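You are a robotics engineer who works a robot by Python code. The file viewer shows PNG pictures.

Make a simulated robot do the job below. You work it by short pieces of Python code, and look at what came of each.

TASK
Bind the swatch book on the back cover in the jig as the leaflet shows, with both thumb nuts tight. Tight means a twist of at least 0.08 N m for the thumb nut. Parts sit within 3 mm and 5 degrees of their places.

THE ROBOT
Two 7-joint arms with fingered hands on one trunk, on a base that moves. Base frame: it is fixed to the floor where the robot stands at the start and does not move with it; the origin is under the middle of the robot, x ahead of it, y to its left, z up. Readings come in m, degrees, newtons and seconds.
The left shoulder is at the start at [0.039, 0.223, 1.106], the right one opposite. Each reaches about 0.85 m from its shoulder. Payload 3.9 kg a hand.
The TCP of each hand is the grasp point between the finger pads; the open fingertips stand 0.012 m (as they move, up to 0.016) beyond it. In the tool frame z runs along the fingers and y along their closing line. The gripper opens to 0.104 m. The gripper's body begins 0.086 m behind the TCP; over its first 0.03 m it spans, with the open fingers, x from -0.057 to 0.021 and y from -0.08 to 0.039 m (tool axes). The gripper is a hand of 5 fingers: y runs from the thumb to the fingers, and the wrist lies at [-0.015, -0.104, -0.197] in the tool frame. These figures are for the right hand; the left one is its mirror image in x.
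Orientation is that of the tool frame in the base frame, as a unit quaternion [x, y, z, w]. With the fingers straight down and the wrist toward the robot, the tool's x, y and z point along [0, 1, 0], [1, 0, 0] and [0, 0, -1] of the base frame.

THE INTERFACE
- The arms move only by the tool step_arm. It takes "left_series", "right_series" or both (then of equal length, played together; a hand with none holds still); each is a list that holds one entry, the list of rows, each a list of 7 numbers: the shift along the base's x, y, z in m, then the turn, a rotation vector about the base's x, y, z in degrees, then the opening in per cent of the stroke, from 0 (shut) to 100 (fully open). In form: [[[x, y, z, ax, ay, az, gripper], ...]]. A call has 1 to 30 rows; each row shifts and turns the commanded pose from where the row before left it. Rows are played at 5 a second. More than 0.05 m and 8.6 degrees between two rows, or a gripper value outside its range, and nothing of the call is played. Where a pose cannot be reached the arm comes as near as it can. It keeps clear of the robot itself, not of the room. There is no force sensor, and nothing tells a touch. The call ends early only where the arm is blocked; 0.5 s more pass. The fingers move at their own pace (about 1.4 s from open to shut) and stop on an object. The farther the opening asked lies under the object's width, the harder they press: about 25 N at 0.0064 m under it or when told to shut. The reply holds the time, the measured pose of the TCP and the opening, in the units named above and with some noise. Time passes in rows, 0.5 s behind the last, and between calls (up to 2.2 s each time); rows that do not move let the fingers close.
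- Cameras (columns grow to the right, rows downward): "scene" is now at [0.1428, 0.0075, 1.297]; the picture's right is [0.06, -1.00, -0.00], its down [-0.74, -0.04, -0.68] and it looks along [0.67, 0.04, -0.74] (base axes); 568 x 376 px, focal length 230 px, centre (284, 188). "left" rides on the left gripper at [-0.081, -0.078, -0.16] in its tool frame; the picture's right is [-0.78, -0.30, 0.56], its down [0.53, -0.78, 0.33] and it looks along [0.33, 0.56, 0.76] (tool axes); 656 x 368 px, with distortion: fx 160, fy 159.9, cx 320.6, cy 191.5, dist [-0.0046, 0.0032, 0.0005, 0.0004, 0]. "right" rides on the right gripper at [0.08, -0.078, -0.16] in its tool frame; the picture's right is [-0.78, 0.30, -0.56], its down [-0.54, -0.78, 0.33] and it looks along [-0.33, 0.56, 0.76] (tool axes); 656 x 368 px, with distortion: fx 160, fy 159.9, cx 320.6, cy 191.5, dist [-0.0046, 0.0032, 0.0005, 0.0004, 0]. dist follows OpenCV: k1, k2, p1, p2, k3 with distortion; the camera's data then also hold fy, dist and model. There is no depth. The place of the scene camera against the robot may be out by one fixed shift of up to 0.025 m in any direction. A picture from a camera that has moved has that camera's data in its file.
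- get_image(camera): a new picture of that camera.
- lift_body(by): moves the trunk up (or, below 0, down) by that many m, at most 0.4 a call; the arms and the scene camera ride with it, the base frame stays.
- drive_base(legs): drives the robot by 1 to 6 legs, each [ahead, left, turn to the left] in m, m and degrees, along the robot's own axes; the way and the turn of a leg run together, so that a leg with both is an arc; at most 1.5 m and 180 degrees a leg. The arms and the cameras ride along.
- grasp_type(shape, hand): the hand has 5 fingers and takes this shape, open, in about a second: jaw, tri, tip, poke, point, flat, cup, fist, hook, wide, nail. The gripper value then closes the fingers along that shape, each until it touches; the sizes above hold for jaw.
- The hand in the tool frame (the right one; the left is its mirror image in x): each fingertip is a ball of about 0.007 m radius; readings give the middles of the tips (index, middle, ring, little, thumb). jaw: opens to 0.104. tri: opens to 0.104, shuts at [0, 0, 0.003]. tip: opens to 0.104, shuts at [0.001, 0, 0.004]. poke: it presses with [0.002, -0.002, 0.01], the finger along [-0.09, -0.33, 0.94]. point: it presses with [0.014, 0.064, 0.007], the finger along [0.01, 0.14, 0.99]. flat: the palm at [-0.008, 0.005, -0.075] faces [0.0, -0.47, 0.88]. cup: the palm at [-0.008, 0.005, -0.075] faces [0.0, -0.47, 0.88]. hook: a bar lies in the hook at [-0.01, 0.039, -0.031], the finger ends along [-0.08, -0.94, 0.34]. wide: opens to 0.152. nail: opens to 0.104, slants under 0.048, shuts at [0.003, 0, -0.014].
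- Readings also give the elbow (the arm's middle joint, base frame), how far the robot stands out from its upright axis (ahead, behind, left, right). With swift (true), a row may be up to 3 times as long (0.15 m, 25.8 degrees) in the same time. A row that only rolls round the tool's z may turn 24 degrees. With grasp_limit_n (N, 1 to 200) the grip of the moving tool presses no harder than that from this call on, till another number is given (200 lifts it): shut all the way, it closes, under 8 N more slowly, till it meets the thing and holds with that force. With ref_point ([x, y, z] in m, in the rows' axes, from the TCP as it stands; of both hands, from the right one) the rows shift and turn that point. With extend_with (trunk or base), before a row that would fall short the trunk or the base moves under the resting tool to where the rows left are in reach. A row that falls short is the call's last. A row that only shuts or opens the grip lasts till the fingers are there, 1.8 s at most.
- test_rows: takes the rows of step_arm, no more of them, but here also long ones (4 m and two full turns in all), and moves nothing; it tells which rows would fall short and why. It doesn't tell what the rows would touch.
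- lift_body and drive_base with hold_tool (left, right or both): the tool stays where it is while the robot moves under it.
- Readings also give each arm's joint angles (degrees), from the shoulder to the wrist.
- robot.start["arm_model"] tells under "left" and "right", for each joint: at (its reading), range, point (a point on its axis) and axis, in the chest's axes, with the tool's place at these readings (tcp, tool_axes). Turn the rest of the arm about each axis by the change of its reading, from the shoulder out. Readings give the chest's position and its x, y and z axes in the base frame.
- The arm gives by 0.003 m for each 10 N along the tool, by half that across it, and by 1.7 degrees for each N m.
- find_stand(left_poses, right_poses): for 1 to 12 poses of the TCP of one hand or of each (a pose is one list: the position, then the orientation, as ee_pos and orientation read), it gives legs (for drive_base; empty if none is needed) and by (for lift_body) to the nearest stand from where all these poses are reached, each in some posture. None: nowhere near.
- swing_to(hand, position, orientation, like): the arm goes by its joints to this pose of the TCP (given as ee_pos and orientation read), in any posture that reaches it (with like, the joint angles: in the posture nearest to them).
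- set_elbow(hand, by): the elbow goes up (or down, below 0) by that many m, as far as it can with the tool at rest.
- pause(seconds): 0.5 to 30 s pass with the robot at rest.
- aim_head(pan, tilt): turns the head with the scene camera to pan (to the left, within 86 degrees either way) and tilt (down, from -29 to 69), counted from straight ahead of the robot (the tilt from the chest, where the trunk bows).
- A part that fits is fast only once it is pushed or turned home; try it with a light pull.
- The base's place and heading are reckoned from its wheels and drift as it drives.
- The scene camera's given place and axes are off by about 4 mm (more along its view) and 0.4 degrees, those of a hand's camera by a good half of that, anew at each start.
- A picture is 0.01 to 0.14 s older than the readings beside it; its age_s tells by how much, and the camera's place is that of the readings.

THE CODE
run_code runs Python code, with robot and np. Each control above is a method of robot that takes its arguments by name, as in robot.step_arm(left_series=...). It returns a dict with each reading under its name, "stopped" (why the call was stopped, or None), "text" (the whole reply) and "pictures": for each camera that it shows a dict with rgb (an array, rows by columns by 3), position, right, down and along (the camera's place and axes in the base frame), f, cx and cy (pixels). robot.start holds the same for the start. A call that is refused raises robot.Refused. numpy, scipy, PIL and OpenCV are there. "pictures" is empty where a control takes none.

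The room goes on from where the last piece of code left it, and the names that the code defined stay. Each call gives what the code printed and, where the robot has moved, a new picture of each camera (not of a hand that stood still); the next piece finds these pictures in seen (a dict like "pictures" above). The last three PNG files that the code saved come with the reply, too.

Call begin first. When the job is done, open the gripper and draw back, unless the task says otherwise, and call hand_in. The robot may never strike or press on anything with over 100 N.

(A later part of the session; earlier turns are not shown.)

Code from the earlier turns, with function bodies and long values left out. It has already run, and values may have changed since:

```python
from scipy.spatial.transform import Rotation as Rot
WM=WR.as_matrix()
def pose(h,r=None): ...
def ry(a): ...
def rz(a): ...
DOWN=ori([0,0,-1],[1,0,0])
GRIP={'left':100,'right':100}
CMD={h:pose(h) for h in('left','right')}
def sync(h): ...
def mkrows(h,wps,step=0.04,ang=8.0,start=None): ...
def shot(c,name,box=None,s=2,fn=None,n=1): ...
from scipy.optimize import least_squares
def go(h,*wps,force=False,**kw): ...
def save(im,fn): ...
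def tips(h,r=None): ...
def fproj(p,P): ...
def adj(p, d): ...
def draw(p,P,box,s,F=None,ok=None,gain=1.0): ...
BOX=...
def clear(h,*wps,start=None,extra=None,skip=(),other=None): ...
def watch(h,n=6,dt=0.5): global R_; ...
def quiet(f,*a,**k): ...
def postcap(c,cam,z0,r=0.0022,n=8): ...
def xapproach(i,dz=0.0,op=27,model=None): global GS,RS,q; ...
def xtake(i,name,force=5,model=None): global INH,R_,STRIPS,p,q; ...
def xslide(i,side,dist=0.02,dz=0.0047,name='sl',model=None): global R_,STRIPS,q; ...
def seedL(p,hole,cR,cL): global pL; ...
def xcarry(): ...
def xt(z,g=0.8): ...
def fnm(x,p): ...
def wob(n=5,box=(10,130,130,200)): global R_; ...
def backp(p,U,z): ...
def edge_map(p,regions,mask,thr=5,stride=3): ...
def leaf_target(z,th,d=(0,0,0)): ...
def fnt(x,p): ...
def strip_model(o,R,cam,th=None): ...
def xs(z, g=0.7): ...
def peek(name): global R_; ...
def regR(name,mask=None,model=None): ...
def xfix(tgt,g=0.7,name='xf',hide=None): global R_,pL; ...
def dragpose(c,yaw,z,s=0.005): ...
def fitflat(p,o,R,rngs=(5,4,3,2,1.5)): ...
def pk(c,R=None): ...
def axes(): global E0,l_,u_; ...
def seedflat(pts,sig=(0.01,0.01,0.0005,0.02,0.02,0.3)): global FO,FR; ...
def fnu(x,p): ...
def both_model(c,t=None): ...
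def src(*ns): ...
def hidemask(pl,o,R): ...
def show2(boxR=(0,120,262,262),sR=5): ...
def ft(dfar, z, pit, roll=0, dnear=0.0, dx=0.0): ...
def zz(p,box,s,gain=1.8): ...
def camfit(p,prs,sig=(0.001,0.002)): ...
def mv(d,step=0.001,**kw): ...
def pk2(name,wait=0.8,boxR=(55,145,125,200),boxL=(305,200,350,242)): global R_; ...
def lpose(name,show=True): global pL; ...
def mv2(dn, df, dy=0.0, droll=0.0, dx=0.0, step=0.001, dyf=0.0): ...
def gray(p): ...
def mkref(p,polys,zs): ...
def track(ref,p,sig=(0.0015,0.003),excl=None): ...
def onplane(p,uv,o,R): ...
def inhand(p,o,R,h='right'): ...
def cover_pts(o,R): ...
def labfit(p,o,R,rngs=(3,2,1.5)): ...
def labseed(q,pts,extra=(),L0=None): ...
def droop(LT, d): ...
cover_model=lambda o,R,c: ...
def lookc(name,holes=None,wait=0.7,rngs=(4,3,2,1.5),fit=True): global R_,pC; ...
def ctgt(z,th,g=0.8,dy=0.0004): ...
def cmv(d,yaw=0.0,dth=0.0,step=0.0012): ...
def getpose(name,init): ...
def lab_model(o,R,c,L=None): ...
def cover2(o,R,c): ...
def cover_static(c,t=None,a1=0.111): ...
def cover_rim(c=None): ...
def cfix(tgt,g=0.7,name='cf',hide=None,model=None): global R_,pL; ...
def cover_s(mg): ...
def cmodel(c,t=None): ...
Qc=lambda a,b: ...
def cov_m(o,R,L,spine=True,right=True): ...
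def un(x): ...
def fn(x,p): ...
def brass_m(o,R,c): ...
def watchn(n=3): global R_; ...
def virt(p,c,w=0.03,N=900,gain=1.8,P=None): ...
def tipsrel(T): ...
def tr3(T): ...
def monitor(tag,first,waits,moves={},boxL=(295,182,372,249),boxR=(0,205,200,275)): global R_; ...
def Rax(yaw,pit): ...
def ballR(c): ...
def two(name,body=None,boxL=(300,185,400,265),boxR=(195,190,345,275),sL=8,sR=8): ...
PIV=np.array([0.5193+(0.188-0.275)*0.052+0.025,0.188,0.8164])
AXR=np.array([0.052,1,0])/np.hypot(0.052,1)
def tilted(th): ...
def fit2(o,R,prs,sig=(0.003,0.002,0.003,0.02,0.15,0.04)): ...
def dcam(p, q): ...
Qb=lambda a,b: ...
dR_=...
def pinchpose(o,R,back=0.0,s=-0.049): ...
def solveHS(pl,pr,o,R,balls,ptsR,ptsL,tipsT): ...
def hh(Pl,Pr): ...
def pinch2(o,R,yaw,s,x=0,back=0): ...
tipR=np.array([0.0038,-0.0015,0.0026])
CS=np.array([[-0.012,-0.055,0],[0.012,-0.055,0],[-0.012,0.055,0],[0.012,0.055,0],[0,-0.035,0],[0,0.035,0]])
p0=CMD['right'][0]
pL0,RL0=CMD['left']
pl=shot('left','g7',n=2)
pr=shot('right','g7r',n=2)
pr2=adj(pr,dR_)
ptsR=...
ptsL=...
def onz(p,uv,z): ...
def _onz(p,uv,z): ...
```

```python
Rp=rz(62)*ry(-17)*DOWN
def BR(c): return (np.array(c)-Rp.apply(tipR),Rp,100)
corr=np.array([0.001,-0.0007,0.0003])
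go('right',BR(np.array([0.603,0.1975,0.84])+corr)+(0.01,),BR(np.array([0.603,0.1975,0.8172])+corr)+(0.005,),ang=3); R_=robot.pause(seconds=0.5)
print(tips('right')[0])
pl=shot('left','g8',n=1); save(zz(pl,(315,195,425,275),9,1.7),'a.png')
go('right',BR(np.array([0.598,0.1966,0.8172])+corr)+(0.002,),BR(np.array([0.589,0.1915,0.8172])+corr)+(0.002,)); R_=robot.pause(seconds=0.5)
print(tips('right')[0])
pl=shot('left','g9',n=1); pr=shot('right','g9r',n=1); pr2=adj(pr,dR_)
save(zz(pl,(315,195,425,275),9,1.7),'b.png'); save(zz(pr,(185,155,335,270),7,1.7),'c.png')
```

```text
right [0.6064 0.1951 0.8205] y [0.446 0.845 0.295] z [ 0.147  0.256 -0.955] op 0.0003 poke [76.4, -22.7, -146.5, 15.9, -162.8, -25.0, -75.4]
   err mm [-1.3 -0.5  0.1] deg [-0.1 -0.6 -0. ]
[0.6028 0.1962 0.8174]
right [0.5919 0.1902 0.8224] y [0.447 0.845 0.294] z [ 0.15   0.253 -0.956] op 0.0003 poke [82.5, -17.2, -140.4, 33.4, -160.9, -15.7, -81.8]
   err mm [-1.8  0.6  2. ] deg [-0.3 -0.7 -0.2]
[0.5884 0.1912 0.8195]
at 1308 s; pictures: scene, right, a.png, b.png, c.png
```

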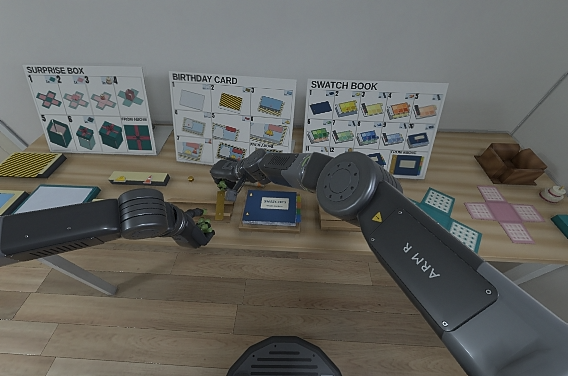

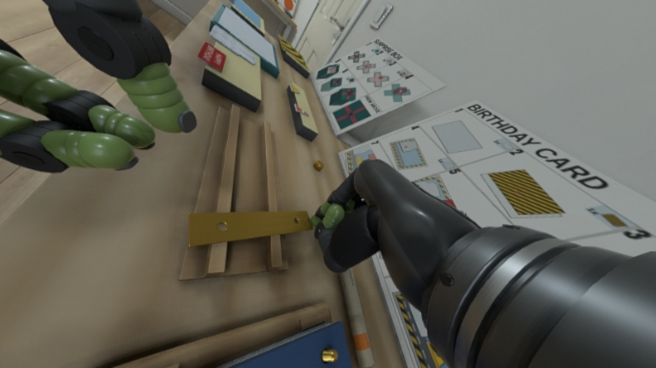

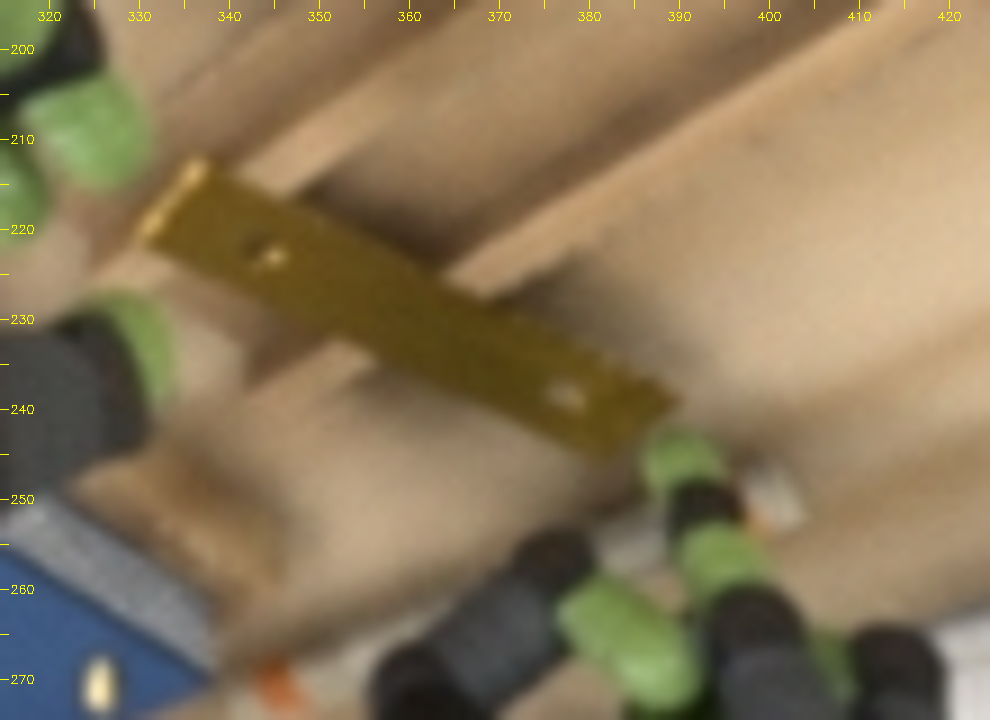

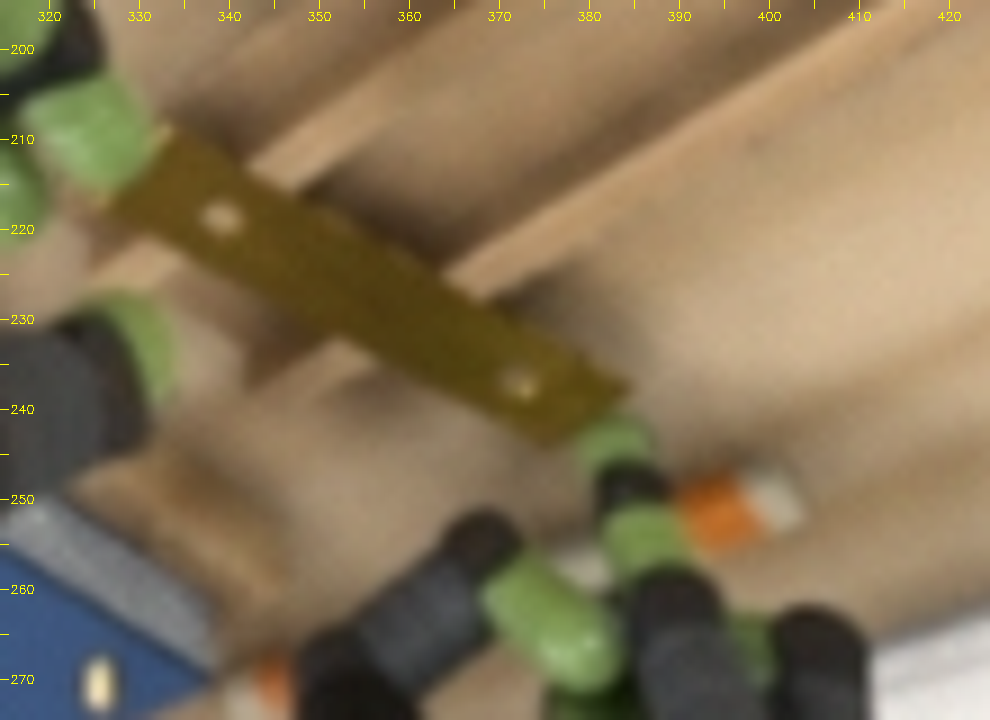

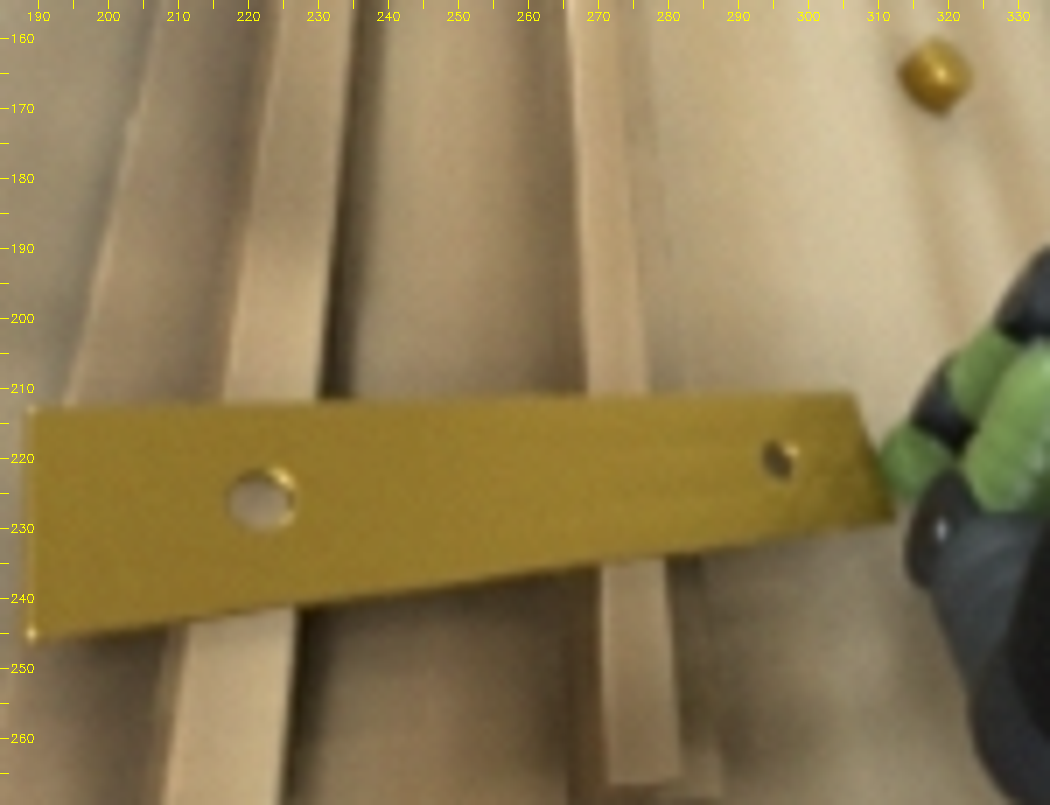

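```python
def flat(p,un,uf,z=0.818):
    a,b=onz(p,un,z),onz(p,uf,z); c=(a+b)/2; y=np.degrees(np.arctan2(b[1]-a[1],b[0]-a[0])); print('centre',c.round(4),'yaw',round(y,1),'len',round(np.linalg.norm(b-a),4)); return c,y
c,y=flat(pr2,(222,225.7),(295.8,220))
corr=np.array([0.001,-0.0007,-0.001])
go('right',BR(np.array([0.5795,0.1835,0.8172])+corr)+(0.002,)); R_=robot.pause(seconds=0.5)
print(tips('right')[0])
pl=shot('left','g10',n=1); pr=shot('right','g10r',n=1); pr2=adj(pr,dR_)
save(zz(pl,(305,185,415,265),9,1.7),'b.png'); save(zz(pr,(175,155,335,270),7,1.7),'c.png')
```

```text
centre [0.5265 0.1848 0.818 ] yaw 7.5 len 0.0703
right [0.5819 0.1817 0.8189] y [0.445 0.845 0.295] z [ 0.151  0.254 -0.955] op 0.0003 poke [84.1, -13.5, -136.7, 41.2, -161.0, -11.5, -85.4]
   err mm [-2.2  0.1 -0.2] deg [-0.2 -0.8 -0. ]
[0.5783 0.1829 0.8162]
at 1311 s; pictures: scene, right, b.png, c.png
```

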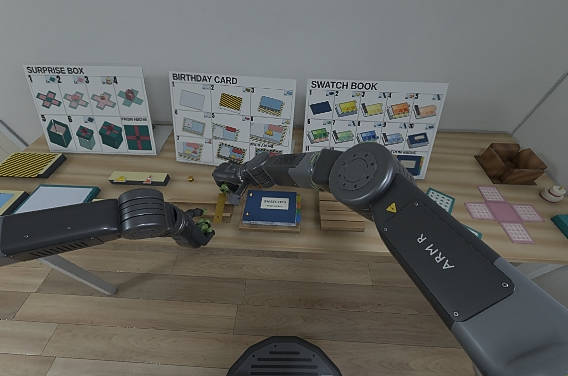

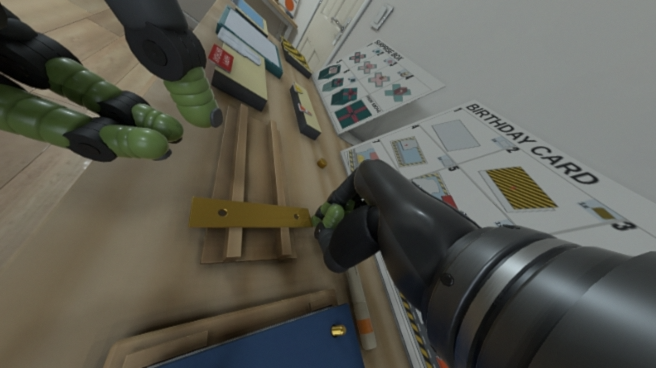

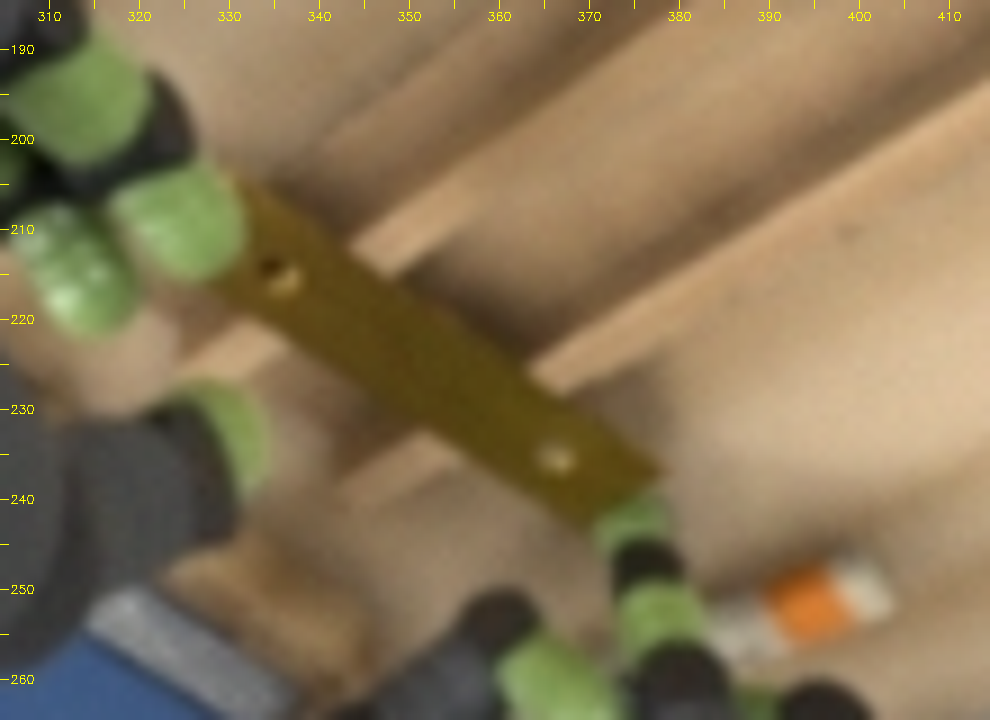

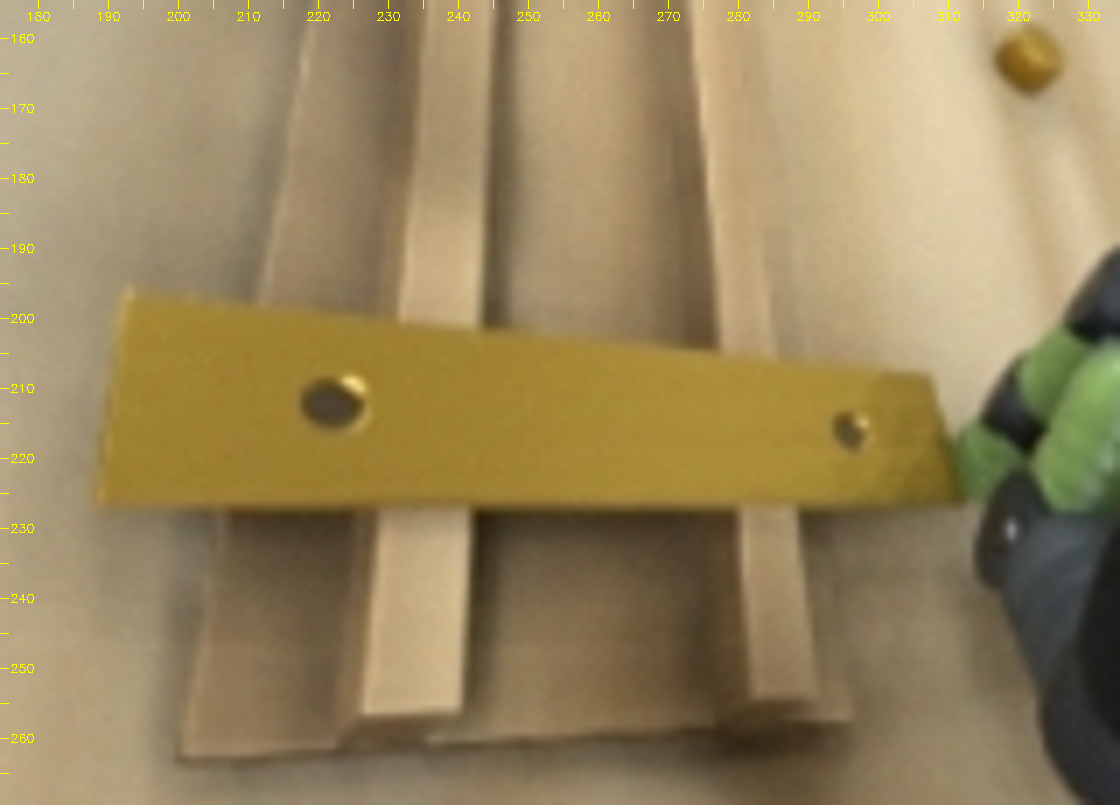

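```python
c,y=flat(pr2,(222.3,212),(296.2,216))
oB=np.r_[c[:2],0.81795]; RB=rz(y)*rz(-90); u=RB.apply([0,1,0])
go('right',BR(np.array([0.583,0.1835,0.8172])+corr)+(0.002,),BR(np.array([0.583,0.1835,0.84])+corr)+(0.006,))
Rp=rz(72)*ry(-20)*DOWN
B0=oB+u*0.043+[0,0,0.007]; print(B0)
go('right',BR(B0+[0,0,0.015])+(0.006,),BR(B0+[0,0,0.005])+(0.004,),ang=3); R_=robot.pause(seconds=0.6)
print(tips('right')[0]-B0)
pl=shot('left','h0',n=2); pr=shot('right','h0r',n=2); pr2=adj(pr,dR_)
save(draw(pl,np.vstack([oB+RB.apply(CS),tips('right')[:1]]),(305,185,415,265),9,gain=1.7),'b.png'); save(draw(pr2,np.vstack([oB+RB.apply(CS),tips('right')[:1]]),(195,165,335,270),7,gain=1.7),'c.png')
```

```text
centre [0.5172 0.1848 0.818 ] yaw 1.8 len 0.0713
right [0.5856 0.1816 0.8419] y [0.446 0.846 0.294] z [ 0.15   0.253 -0.956] op 0.0003 poke [87.9, -13.4, -137.9, 43.7, -160.0, -11.6, -83.3]
   err mm [-2.1 -0.  -0. ] deg [-0.3 -0.7 -0. ]
[0.5602 0.1861 0.8249]
right [0.5624 0.1855 0.8325] y [0.288 0.893 0.346] z [ 0.121  0.325 -0.938] op 0.0003 poke [83.8, -9.7, -130.3, 44.3, -163.4, -18.4, -94.8]
   err mm [-1.5  0.  -0.4] deg [-0.  -0.9 -0.2]
[-0.0015  0.0001  0.0046]
at 1315 s; pictures: scene, right, b.png, c.png
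```

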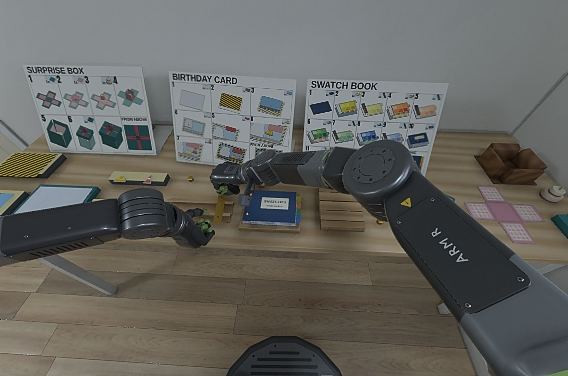

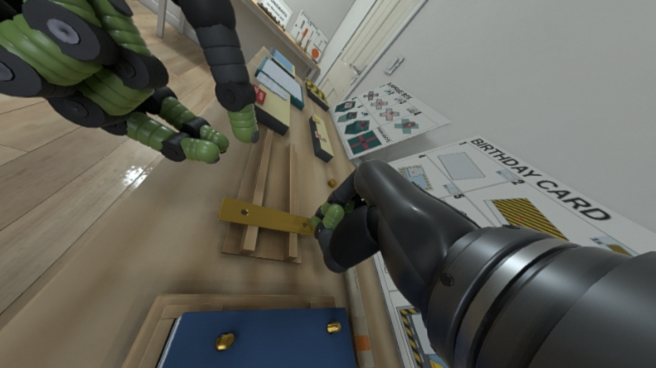

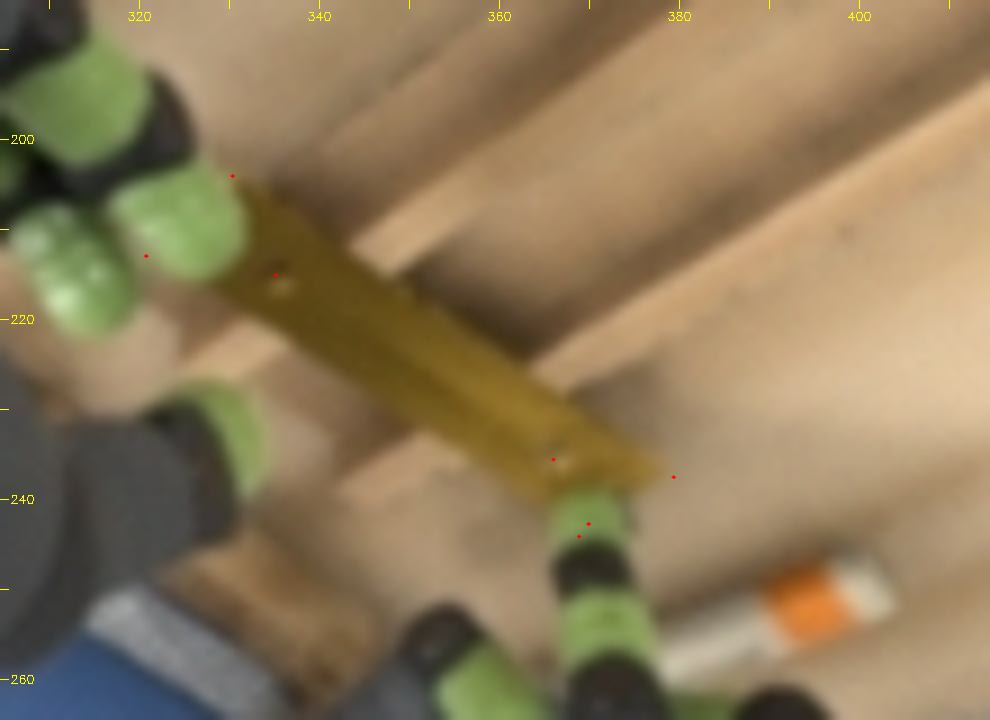

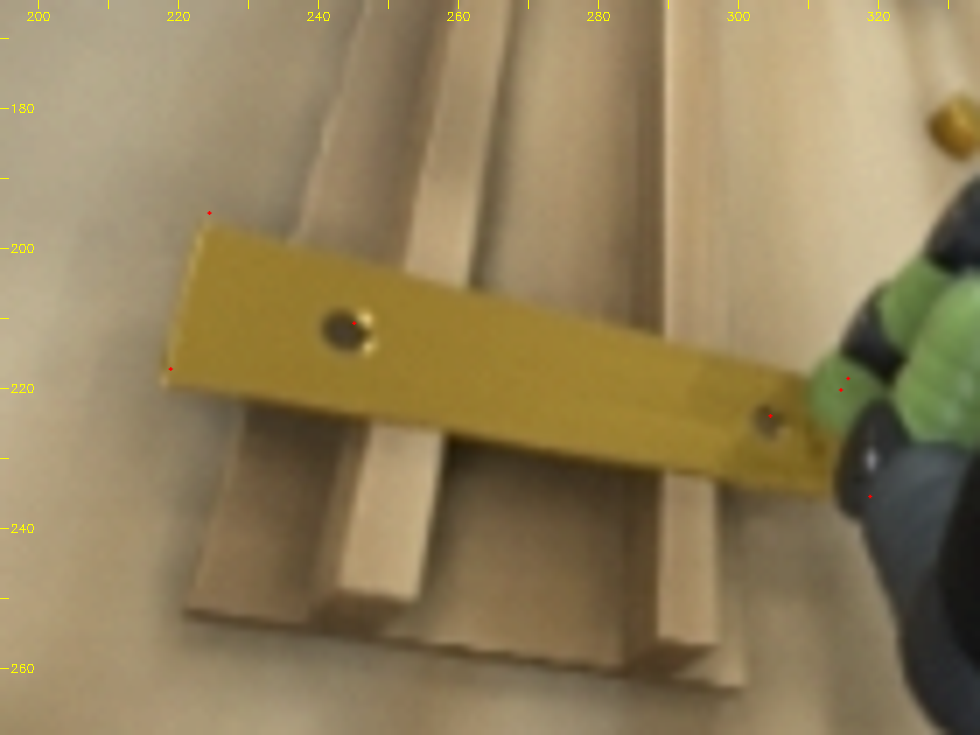

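```python
go('right',BR(B0+[0.001,-0.001,0.0005])+(0.0015,),BR(B0+[0.0028,-0.001,-0.004])+(0.001,),BR(B0+[0.004,-0.001,-0.008])+(0.001,)); watch('right',2,0.5)
print(tips('right')[0]-B0)
pl=shot('left','h1',n=2); pr=shot('right','h1r',n=2); pr2=adj(pr,dR_)
save(zz(pl,(305,185,415,265),9,1.7),'b.png'); save(zz(pr,(195,155,335,260),7,1.7),'c.png')
```

```text
right [0.5661 0.1864 0.8205] y [0.288 0.893 0.346] z [ 0.121  0.325 -0.938] op 0.0003 poke [81.2, -11.1, -130.7, 39.5, -163.6, -20.5, -95.3]
   err mm [-1.9  2.   0.6] deg [-0.  -0.9 -0.2]
[  1.9   2.3   2.7  -8.1  -4.7 -47.    5.8  -4.1 -40.8] 0.0003
[  2.3   0.    2.3  -8.1  -4.7 -47.    5.8  -4.1 -40.8] 0.0003
[ 0.004   0.0018 -0.0067]
at 1320 s; pictures: scene, right, b.png, c.png
```

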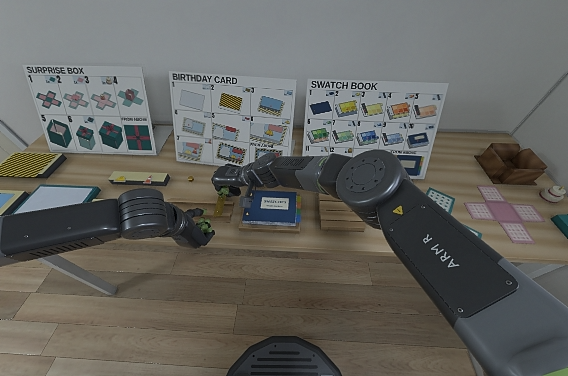

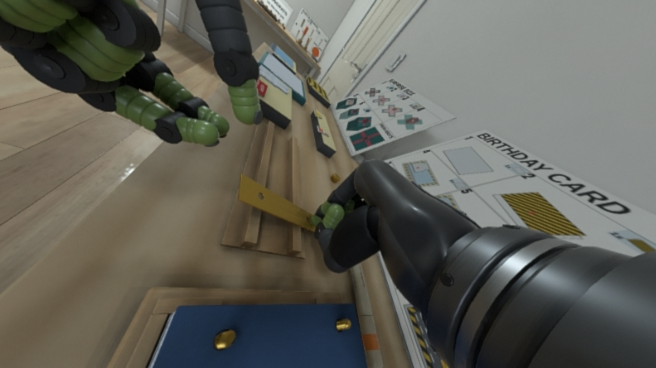

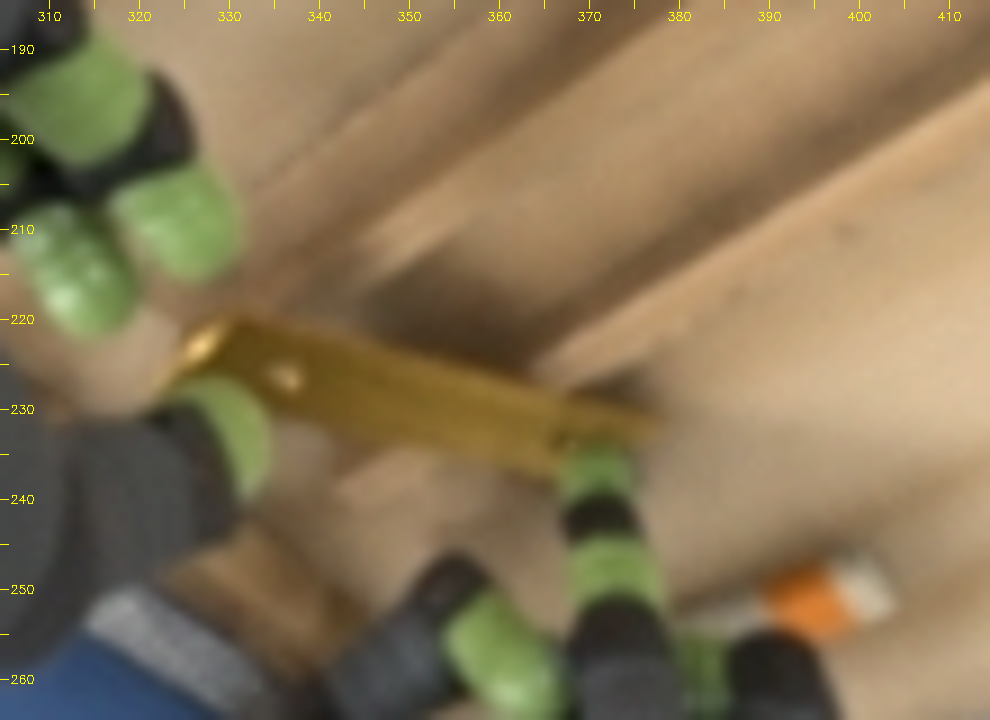

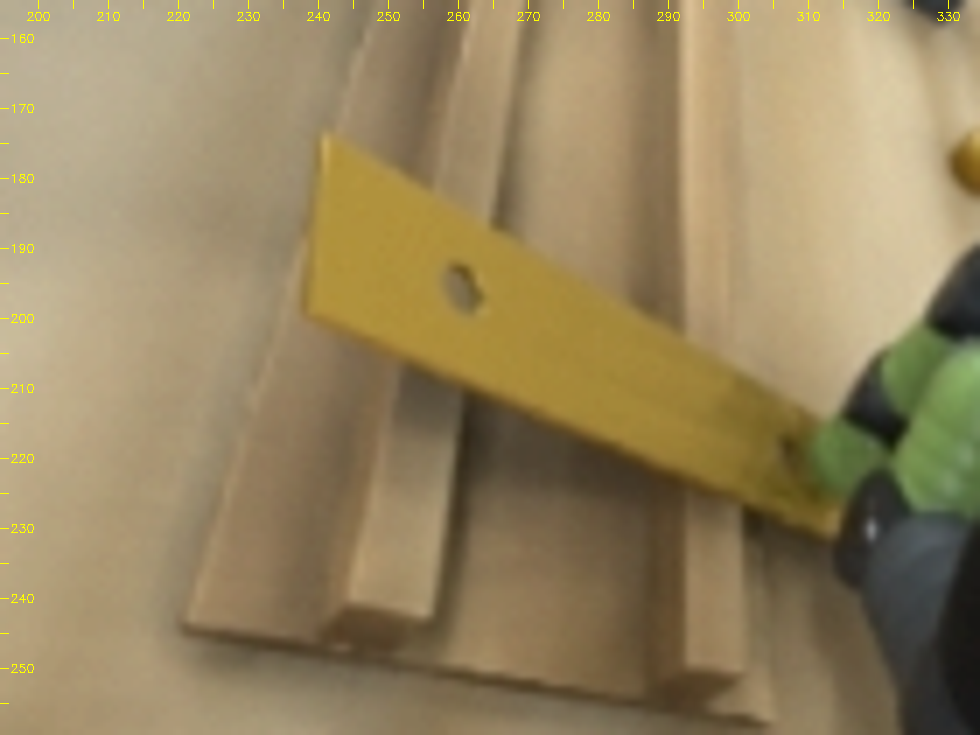

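```python
ptsR=[([-0.012,-0.055,0],(241,173.3)),([0.012,-0.055,0],(238.5,199.3)),([0,-0.035,0],(260.6,195.7)),([0,0.035,0],(307.3,219.5))]
ptsL=[([-0.012,-0.055,0],(329.3,219.7)),([0,-0.035,0],(336,226.3)),([-0.012,0.055,0],(378.3,232))]
o8,R8=fit2(np.array([0.519,0.184,0.826]),rz(2)*ry(22)*rz(-90),[(pr2,Q,U) for Q,U in ptsR]+[(pl,Q,U) for Q,U in ptsL],sig=(0.01,0.008,0.005,0.05,0.2,0.2))
print(R8.inv().apply(tips('right')[0]-o8).round(4))
watch('right',5,0.5)
pr=shot('right','h2r',n=2); pr2=adj(pr,dR_)
save(draw(pr2,np.vstack([o8+R8.apply(CS),tips('right')[:1]]),(195,155,335,260),7,gain=1.7),'c.png')
```

```text
res [ 0.1  0.6  0.1 -0.9  0.2  0.6 -0.9 -0.5  0.7 -0.4 -1.3  0.5  0.4  0.6]
centre [0.5196 0.1832 0.8261] pitch 18.9 yaw 6.1 roll -2.1 near end [0.4679 0.1777 0.8439]
[-0.0002  0.045   0.0071]
[  2.3   0.    2.3  -8.1  -4.7 -47.    5.8  -4.1 -40.8] 0.0003
[  2.3   2.7   4.   -8.1  -4.7 -47.    5.8  -4.1 -40.8] 0.0003
[  2.4   1.5   3.3  -8.1  -4.7 -47.    5.8  -4.1 -40.8] 0.0003
[  2.8  -0.3   3.1  -8.1  -4.7 -47.    5.8  -4.1 -40.8] 0.0003
[  2.8  -0.3   3.1  -8.1  -4.7 -47.    5.8  -4.1 -40.8] 0.0003
at 1322 s; pictures: scene, c.png
```

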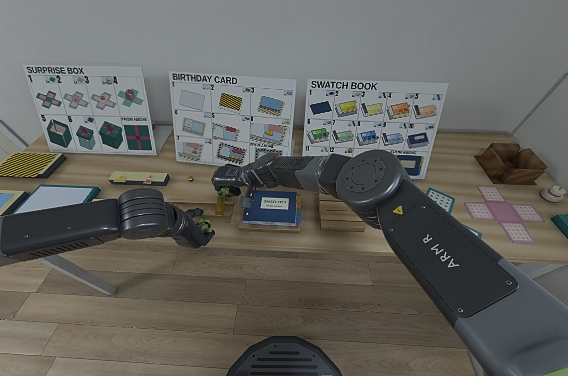

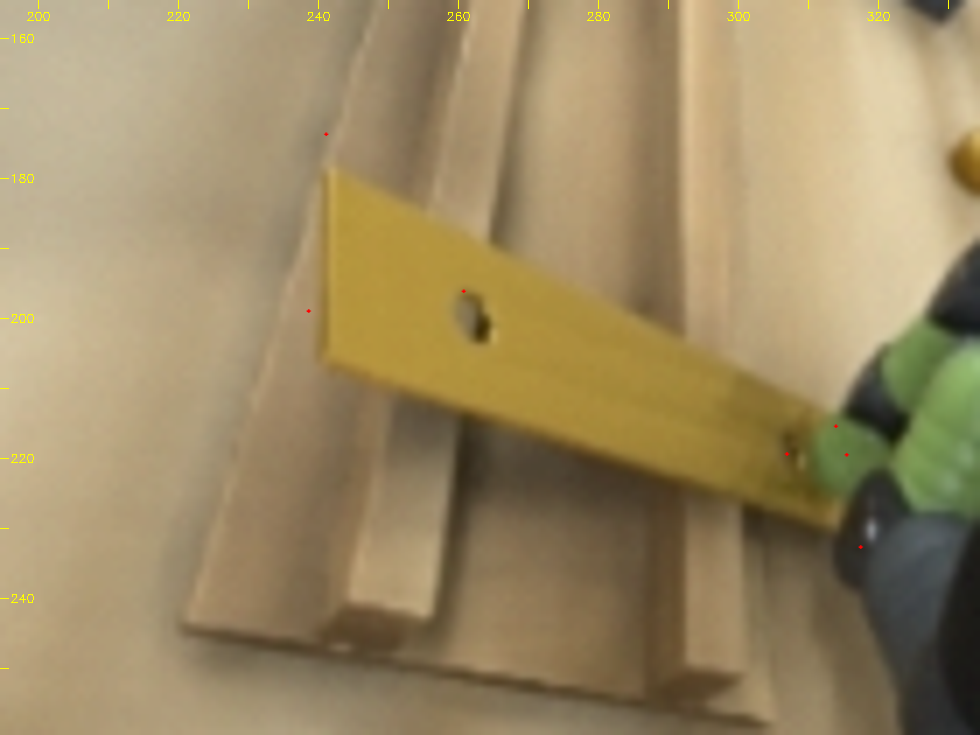

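```python
def fitrail(o,R,prs,sig=(0.004,0.006,0.004,0.05,0.1,0.15)):
    def f(x):
        Rr=Rot.from_rotvec(x[3:])*R; oo=o+x[:3]; n=Rr.apply([0,0,1])
        E=np.array([PIV+AXR*0.012,PIV-AXR*0.012])+[0.001,0,0]
        return np.r_[np.concatenate([(fproj(q,[oo+Rr.apply(Q)])[0]-U)/0.5 for q,Q,U in prs]),((E-oo)@n+0.0015)/0.0012,(AXR@n)/0.01,x/np.array(sig)]
    s=least_squares(f,np.zeros(6),x_scale=1e-3); print('res',s.fun[:-6].round(1)); o,R=o+s.x[:3],Rot.from_rotvec(s.x[3:])*R
    u=R.apply([0,1,0]); print('centre',o.round(4),'pitch',round(np.degrees(-np.arcsin(u[2])),1),'yaw',round(np.degrees(np.arctan2(u[1],u[0])),1),'roll',round(np.degrees(np.arcsin(R.apply([1,0,0])[2])),1),'near end',(o-u*0.055).round(4))
    print('left tips',(R.inv().apply(tips('left')[[0,1,4]]-o)*1000).round(1).tolist(),'right',(R.inv().apply(tips('right')[0]-o)*1000).round(1)); return o,R
NL,NR,FL,FR,HN,HF=CS
o9,R9=fitrail(o8,R8,[(pr2,NL,(241.3,178.3)),(pr2,NR,(241.3,206)),(pr2,HN,(262.3,199.8)),(pr2,HF,(308,219))])
for yw in(-8,-12,-16):
    P=pinch2(o9,R9,yw,-0.047); print(yw,P[0],hh(P,pose('right'))[:2],{k:v[0] for k,v in quiet(clear,'left',P,start=P).items() if v[0]<0.03},(P[1]*CMD['left'][1].inv()).as_rotvec(degrees=True).round(1))
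```

```text
res [ 0.9  0.6 -0.7 -0.6 -0.1  0.5 -0.8 -0.4 -0.8 -0.8  0.3]
centre [0.5213 0.1823 0.8256] pitch 18.6 yaw 9.9 roll -3.8 near end [0.4699 0.1733 0.8431]
left tips [[-41.2, -80.0, 7.5], [-24.1, -86.7, 7.9], [-31.5, -78.6, 35.3]] right [ 1.1 43.3  5.8]
-8 [0.4738 0.1745 0.841 ] [(5, 8, 0.0241), (6, 8, 0.0293)] {'table': 0.006, 'jig': 0.016, 'strips': -0.006, 'stack': 0.018} [  4.8 -11.1  12.7]
-12 [0.4738 0.1748 0.841 ] [(5, 8, 0.0294), (6, 8, 0.0371)] {'table': 0.006, 'jig': 0.02, 'strips': -0.006, 'stack': 0.023} [  3.1 -11.1   9. ]
-16 [0.4738 0.175  0.841 ] [(5, 8, 0.0348), (6, 8, 0.0448)] {'table': 0.006, 'jig': 0.024, 'strips': -0.006, 'stack': 0.028} [  1.5 -11.    5.4]
at 1322 s; pictures: none, as the robot has not moved
```

```python
def go2(wl,wr,n,**kw):
    global R_
    out={}
    for h,w in(('left',wl),('right',wr)):
        p0,R0=CMD[h]; p=p0 if w[0] is None else np.array(w[0]); R=R0 if w[1] is None else w[1]; g=GRIP[h] if w[2] is None else w[2]
        rv=(R*R0.inv()).as_rotvec(degrees=True); out[h]=([[*map(float,WM@(p-p0)/n),*map(float,WM@rv/n),float(g)]]*n,(p,R),g)
    r=robot.step_arm(left_series=[out['left'][0]],right_series=[out['right'][0]],**kw); R_=r
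    if r['stopped']: print('STOPPED',r['stopped']); sync('left'); sync('right'); return r
    for h in out: CMD[h]=out[h][1]; GRIP[h]=out[h][2]; print(h,'err',((pose(h)[0]-CMD[h][0])*1000).round(1))
    return r
oE=np.array([0.5205,0.1845,0.8268]); RE=rz(1)*ry(21.5)*rz(-90)
P=pinch2(oE,RE,-8,-0.047,back=0.017); P=(P[0]+[0,-0.0025,0],P[1]); print(P[0],hh(P,pose('right'))[:2]); clear('left',P)
go2((P[0],P[1],14),(CMD['right'][0]+[0.0005,-0.003,-0.001],None,None),6)
pl=shot('left','h3'); pr=shot('right','h3r'); pr2=adj(pr,dR_)
save(zz(pl,(295,185,405,265),9,1.7),'b.png'); save(zz(pr,(195,145,335,250),7,1.7),'c.png')
```

```text
[0.4576 0.1838 0.8508] [(5, 8, 0.0436), (3, 8, 0.053)]
clear {'table': (0.017, 0, 1), 'strips': (0.014, 0, 1)}
left err [0.2 3.1 0.4]
right err [-2.6  1.7  0.1]
at 1324 s; pictures: scene, left, b.png, c.png
```

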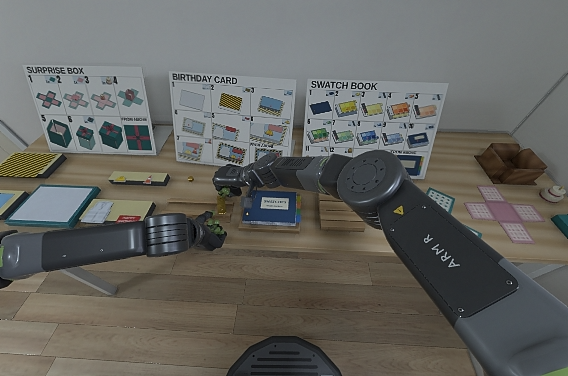

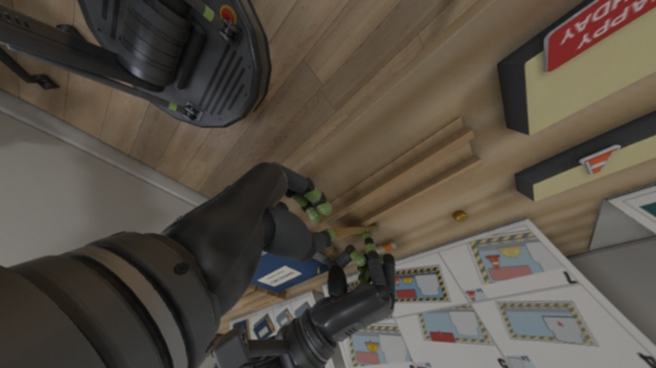

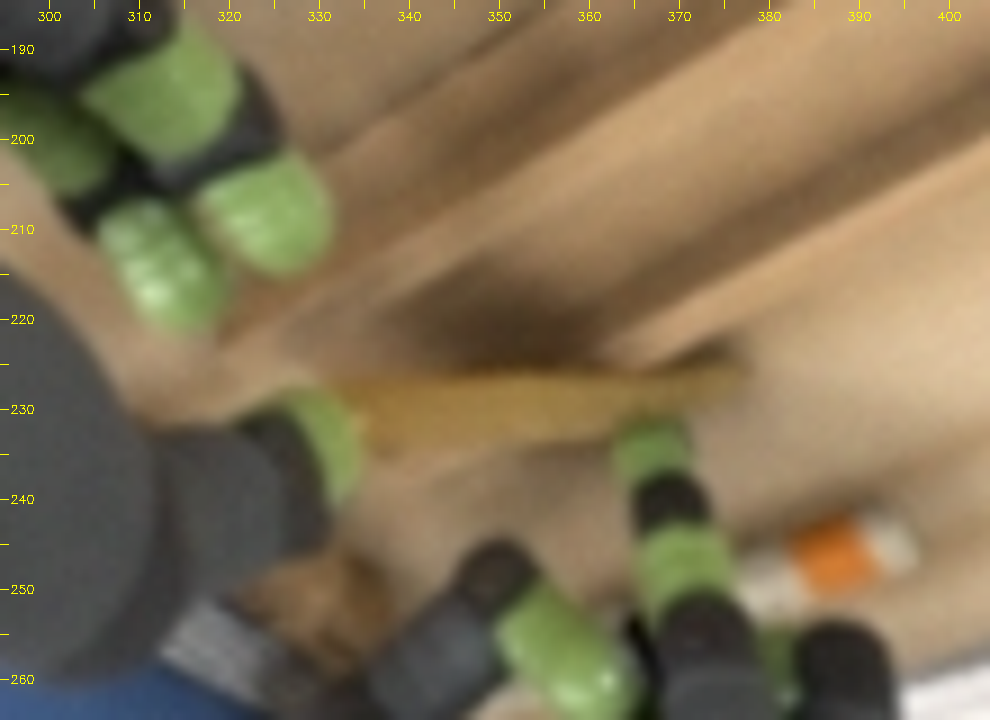

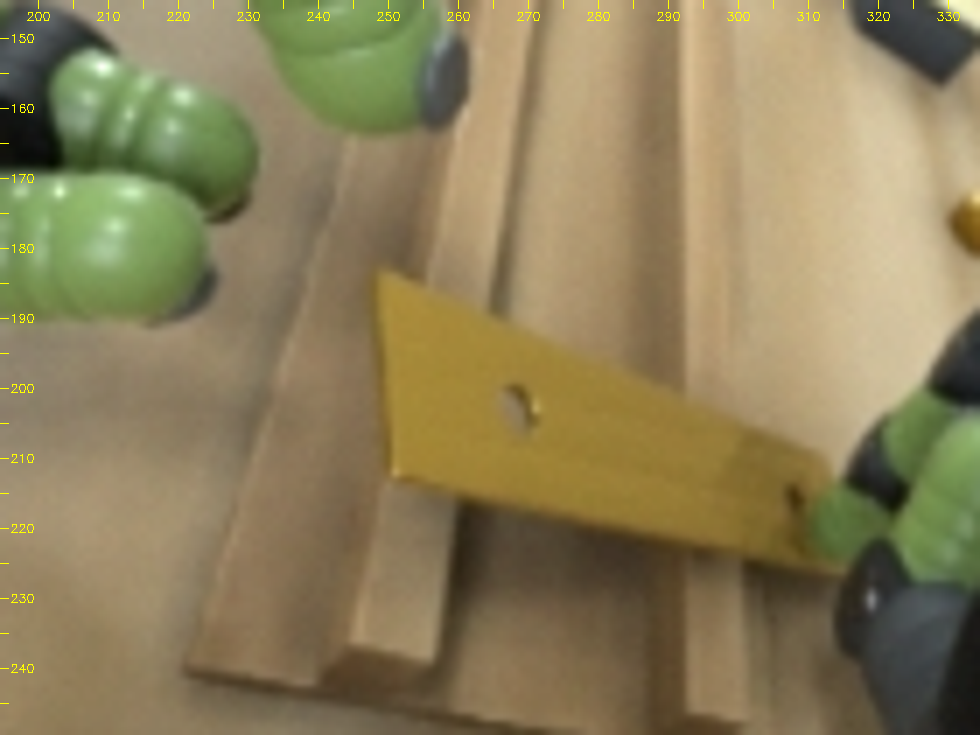

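```python
o9,R9=fitrail(o9,R9,[(pr2,NL,(248.3,182.8)),(pr2,NR,(250.7,212.8)),(pr2,HN,(268.5,203)),(pr2,HF,(308.3,215.7)),(pr2,FL,(312,209.5)),(pl,FL,(378,225.5))])
for yw in(-8,-12,-16,-20):
    P=pinch2(o9,R9,yw,-0.046); print(yw,P[0],hh(P,pose('right'))[:2],{k:v[0] for k,v in quiet(clear,'left',P,start=P).items() if v[0]<0.03},(P[1]*CMD['left'][1].inv()).as_rotvec(degrees=True).round(1))
```

```text
res [-0.3  0.2  0.6 -0.5 -0.4  0.3 -1.8 -0.   0.5  0.2  0.5  1.2 -0.1 -0.1  0.1]
centre [0.5259 0.1795 0.8242] pitch 21.5 yaw 17.7 roll -7.3 near end [0.4772 0.1639 0.8444]
left tips [[-33.8, -61.5, -16.7], [-17.5, -69.2, -16.7], [-27.3, -65.5, 13.3]] right [ 5.3 38.9  7.2]
-8 [0.4817 0.166  0.8417] [(6, 8, 0.0001), (5, 8, 0.002)] {'table': 0.008, 'jig': 0.002, 'posts': 0.023, 'strips': -0.008, 'stack': 0.0} [ 7.2  1.2 13.8]
-12 [0.4817 0.1662 0.8417] [(5, 8, 0.007), (6, 8, 0.0082)] {'table': 0.009, 'jig': 0.006, 'posts': 0.027, 'strips': -0.008, 'stack': 0.005} [ 5.7  1.2 10.1]
-16 [0.4817 0.1664 0.8417] [(5, 8, 0.0124), (6, 8, 0.0163)] {'table': 0.009, 'jig': 0.01, 'strips': -0.008, 'stack': 0.01} [4.2 1.2 6.4]
-20 [0.4817 0.1667 0.8417] [(5, 8, 0.0179), (6, 8, 0.0245)] {'table': 0.009, 'jig': 0.014, 'strips': -0.007, 'stack': 0.014} [2.7 1.2 2.7]
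at 1324 s; pictures: none, as the robot has not moved
```

```python
p0=CMD['right'][0]
go2((CMD['left'][0]+[-0.008,0.003,0.003],None,None),(p0+[-0.001,0,0.004],None,None),2)
go('right',(p0+[-0.002,0,0.012],None,100,0.0015),(p0+[-0.002,0,0.035],None,100,0.008))
go('left',(CMD['left'][0]+[-0.02,0.04,0.03],None,14,0.015))
pr=shot('right','h4r',n=2); pr2=adj(pr,dR_); save(zz(pr,(195,175,335,280),7,1.7),'c.png')
```

```text
left err [-0.5  2.6  1.6]
right err [-2.   0.7 -0.8]
right [0.565  0.1821 0.8526] y [0.288 0.893 0.346] z [ 0.121  0.325 -0.938] op 0.0003 poke [87.2, -8.5, -130.7, 47.8, -162.5, -17.6, -93.6]
   err mm [-1.5  0.6 -1.3] deg [-0.  -0.9 -0.2]
left [0.4279 0.2286 0.8844] y [-0.376 -0.011 -0.926] z [ 0.92  -0.125 -0.372] op 0.0147 tri [66.9, 66.2, -93.2, 131.5, 35.7, -62.6, -107.0]
   err mm [-1.7  1.8  0.6] deg [-0.3  0.6 -0. ]
at 1329 s; pictures: scene, right, left, c.png
```

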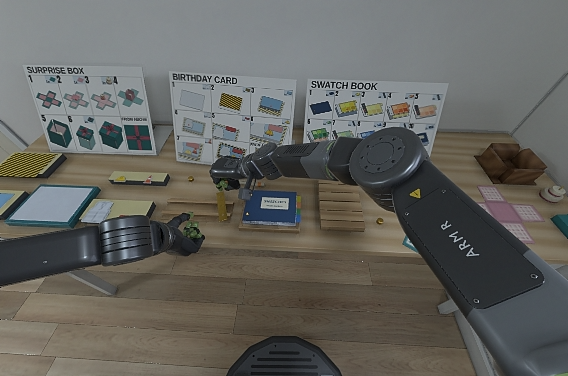

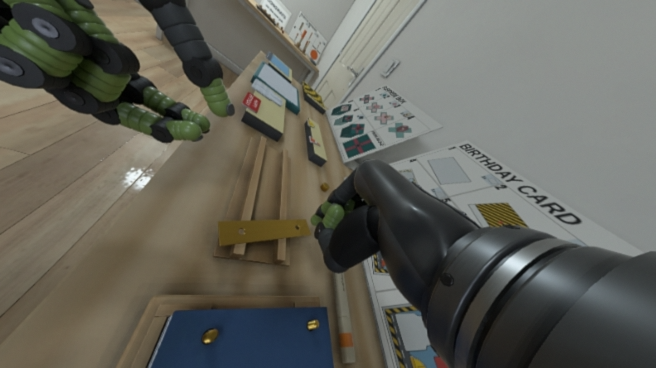

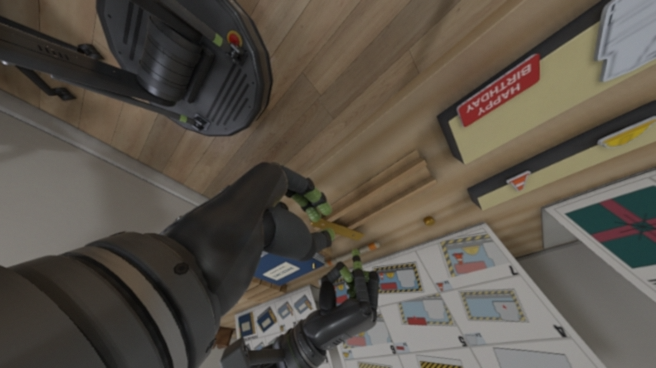

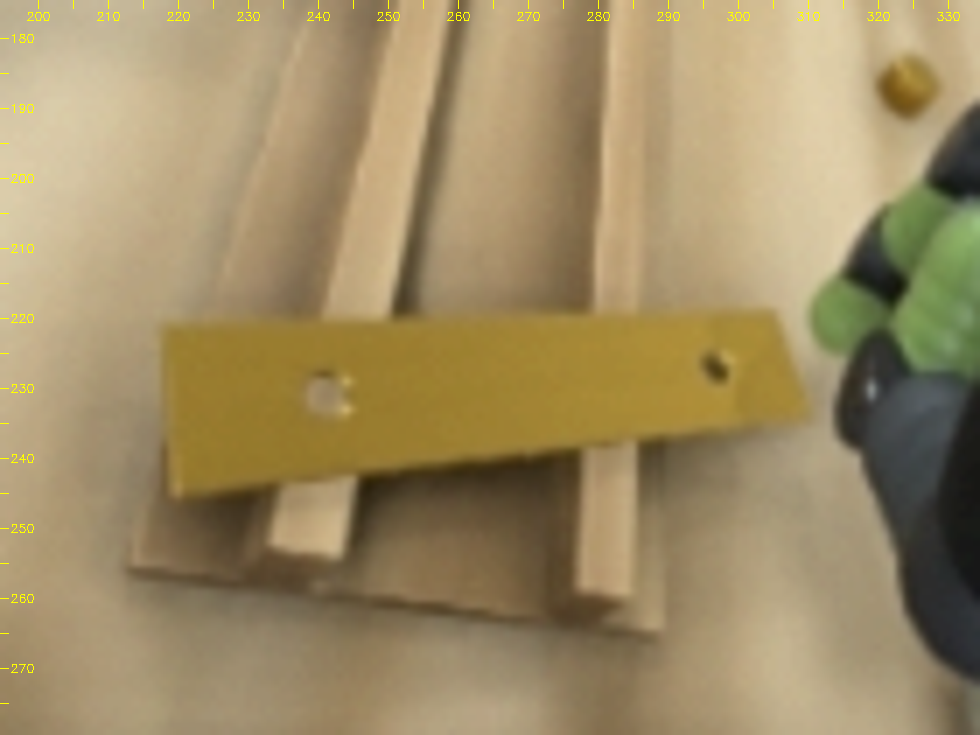

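```python
c,y=flat(pr2,(241.2,230.7),(297,227)); oB=np.r_[c[:2],0.81795]; RB=rz(y)*rz(-90)
Rp=rz(64)*ry(-14)*DOWN
go('right',((0.54,0.18,0.89),Rp,100,0.012),ang=3)
R_=robot.grasp_type(shape='tip',hand='right'); GRIP['right']=100
go('right',(None,None,0),grasp_limit_n=10); watch('right',2,0.5); print(np.array(R_['right_fingertips']))
pr=shot('right','h5r',n=2); pr2=adj(pr,dR_); save(zz(pr,(195,155,365,290),6,1.7),'c.png')
pl=shot('left','h5',n=2); save(zz(pl,(295,205,415,325),8,1.7),'b.png')
```

```text
centre [0.5231 0.1802 0.818 ] yaw 15.7 len 0.0704
right [0.5367 0.1808 0.8882] y [0.423 0.872 0.246] z [ 0.119  0.216 -0.969] op 0.0003 poke [101.2, -10.3, -137.9, 65.3, -156.0, -4.0, -81.9]
   err mm [-3.3  0.8 -1.8] deg [-0.1 -0.8 -0. ]
right [0.5371 0.1808 0.8887] y [0.422 0.872 0.248] z [ 0.12   0.218 -0.969] op 0.0082 tip [101.3, -10.3, -138.0, 65.2, -156.0, -4.2, -81.9]
   err mm [-2.9  0.8 -1.3] deg [ 0.  -0.8 -0. ]
[  1.6   5.4   4.3  -8.3  -4.6 -47.8   0.1  -7.2   3.1] 0.0
[  2.6   3.    4.   -7.7  -2.8 -51.9  -1.   -6.5   3.5] 0.0
[[ 0.0026  0.003   0.004 ]
 [-0.0077 -0.0028 -0.0519]
 [-0.0251 -0.0065 -0.0597]
 [-0.036  -0.0084 -0.0655]
 [-0.001  -0.0065  0.0035]]
at 1338 s; pictures: scene, right, c.png, b.png
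```

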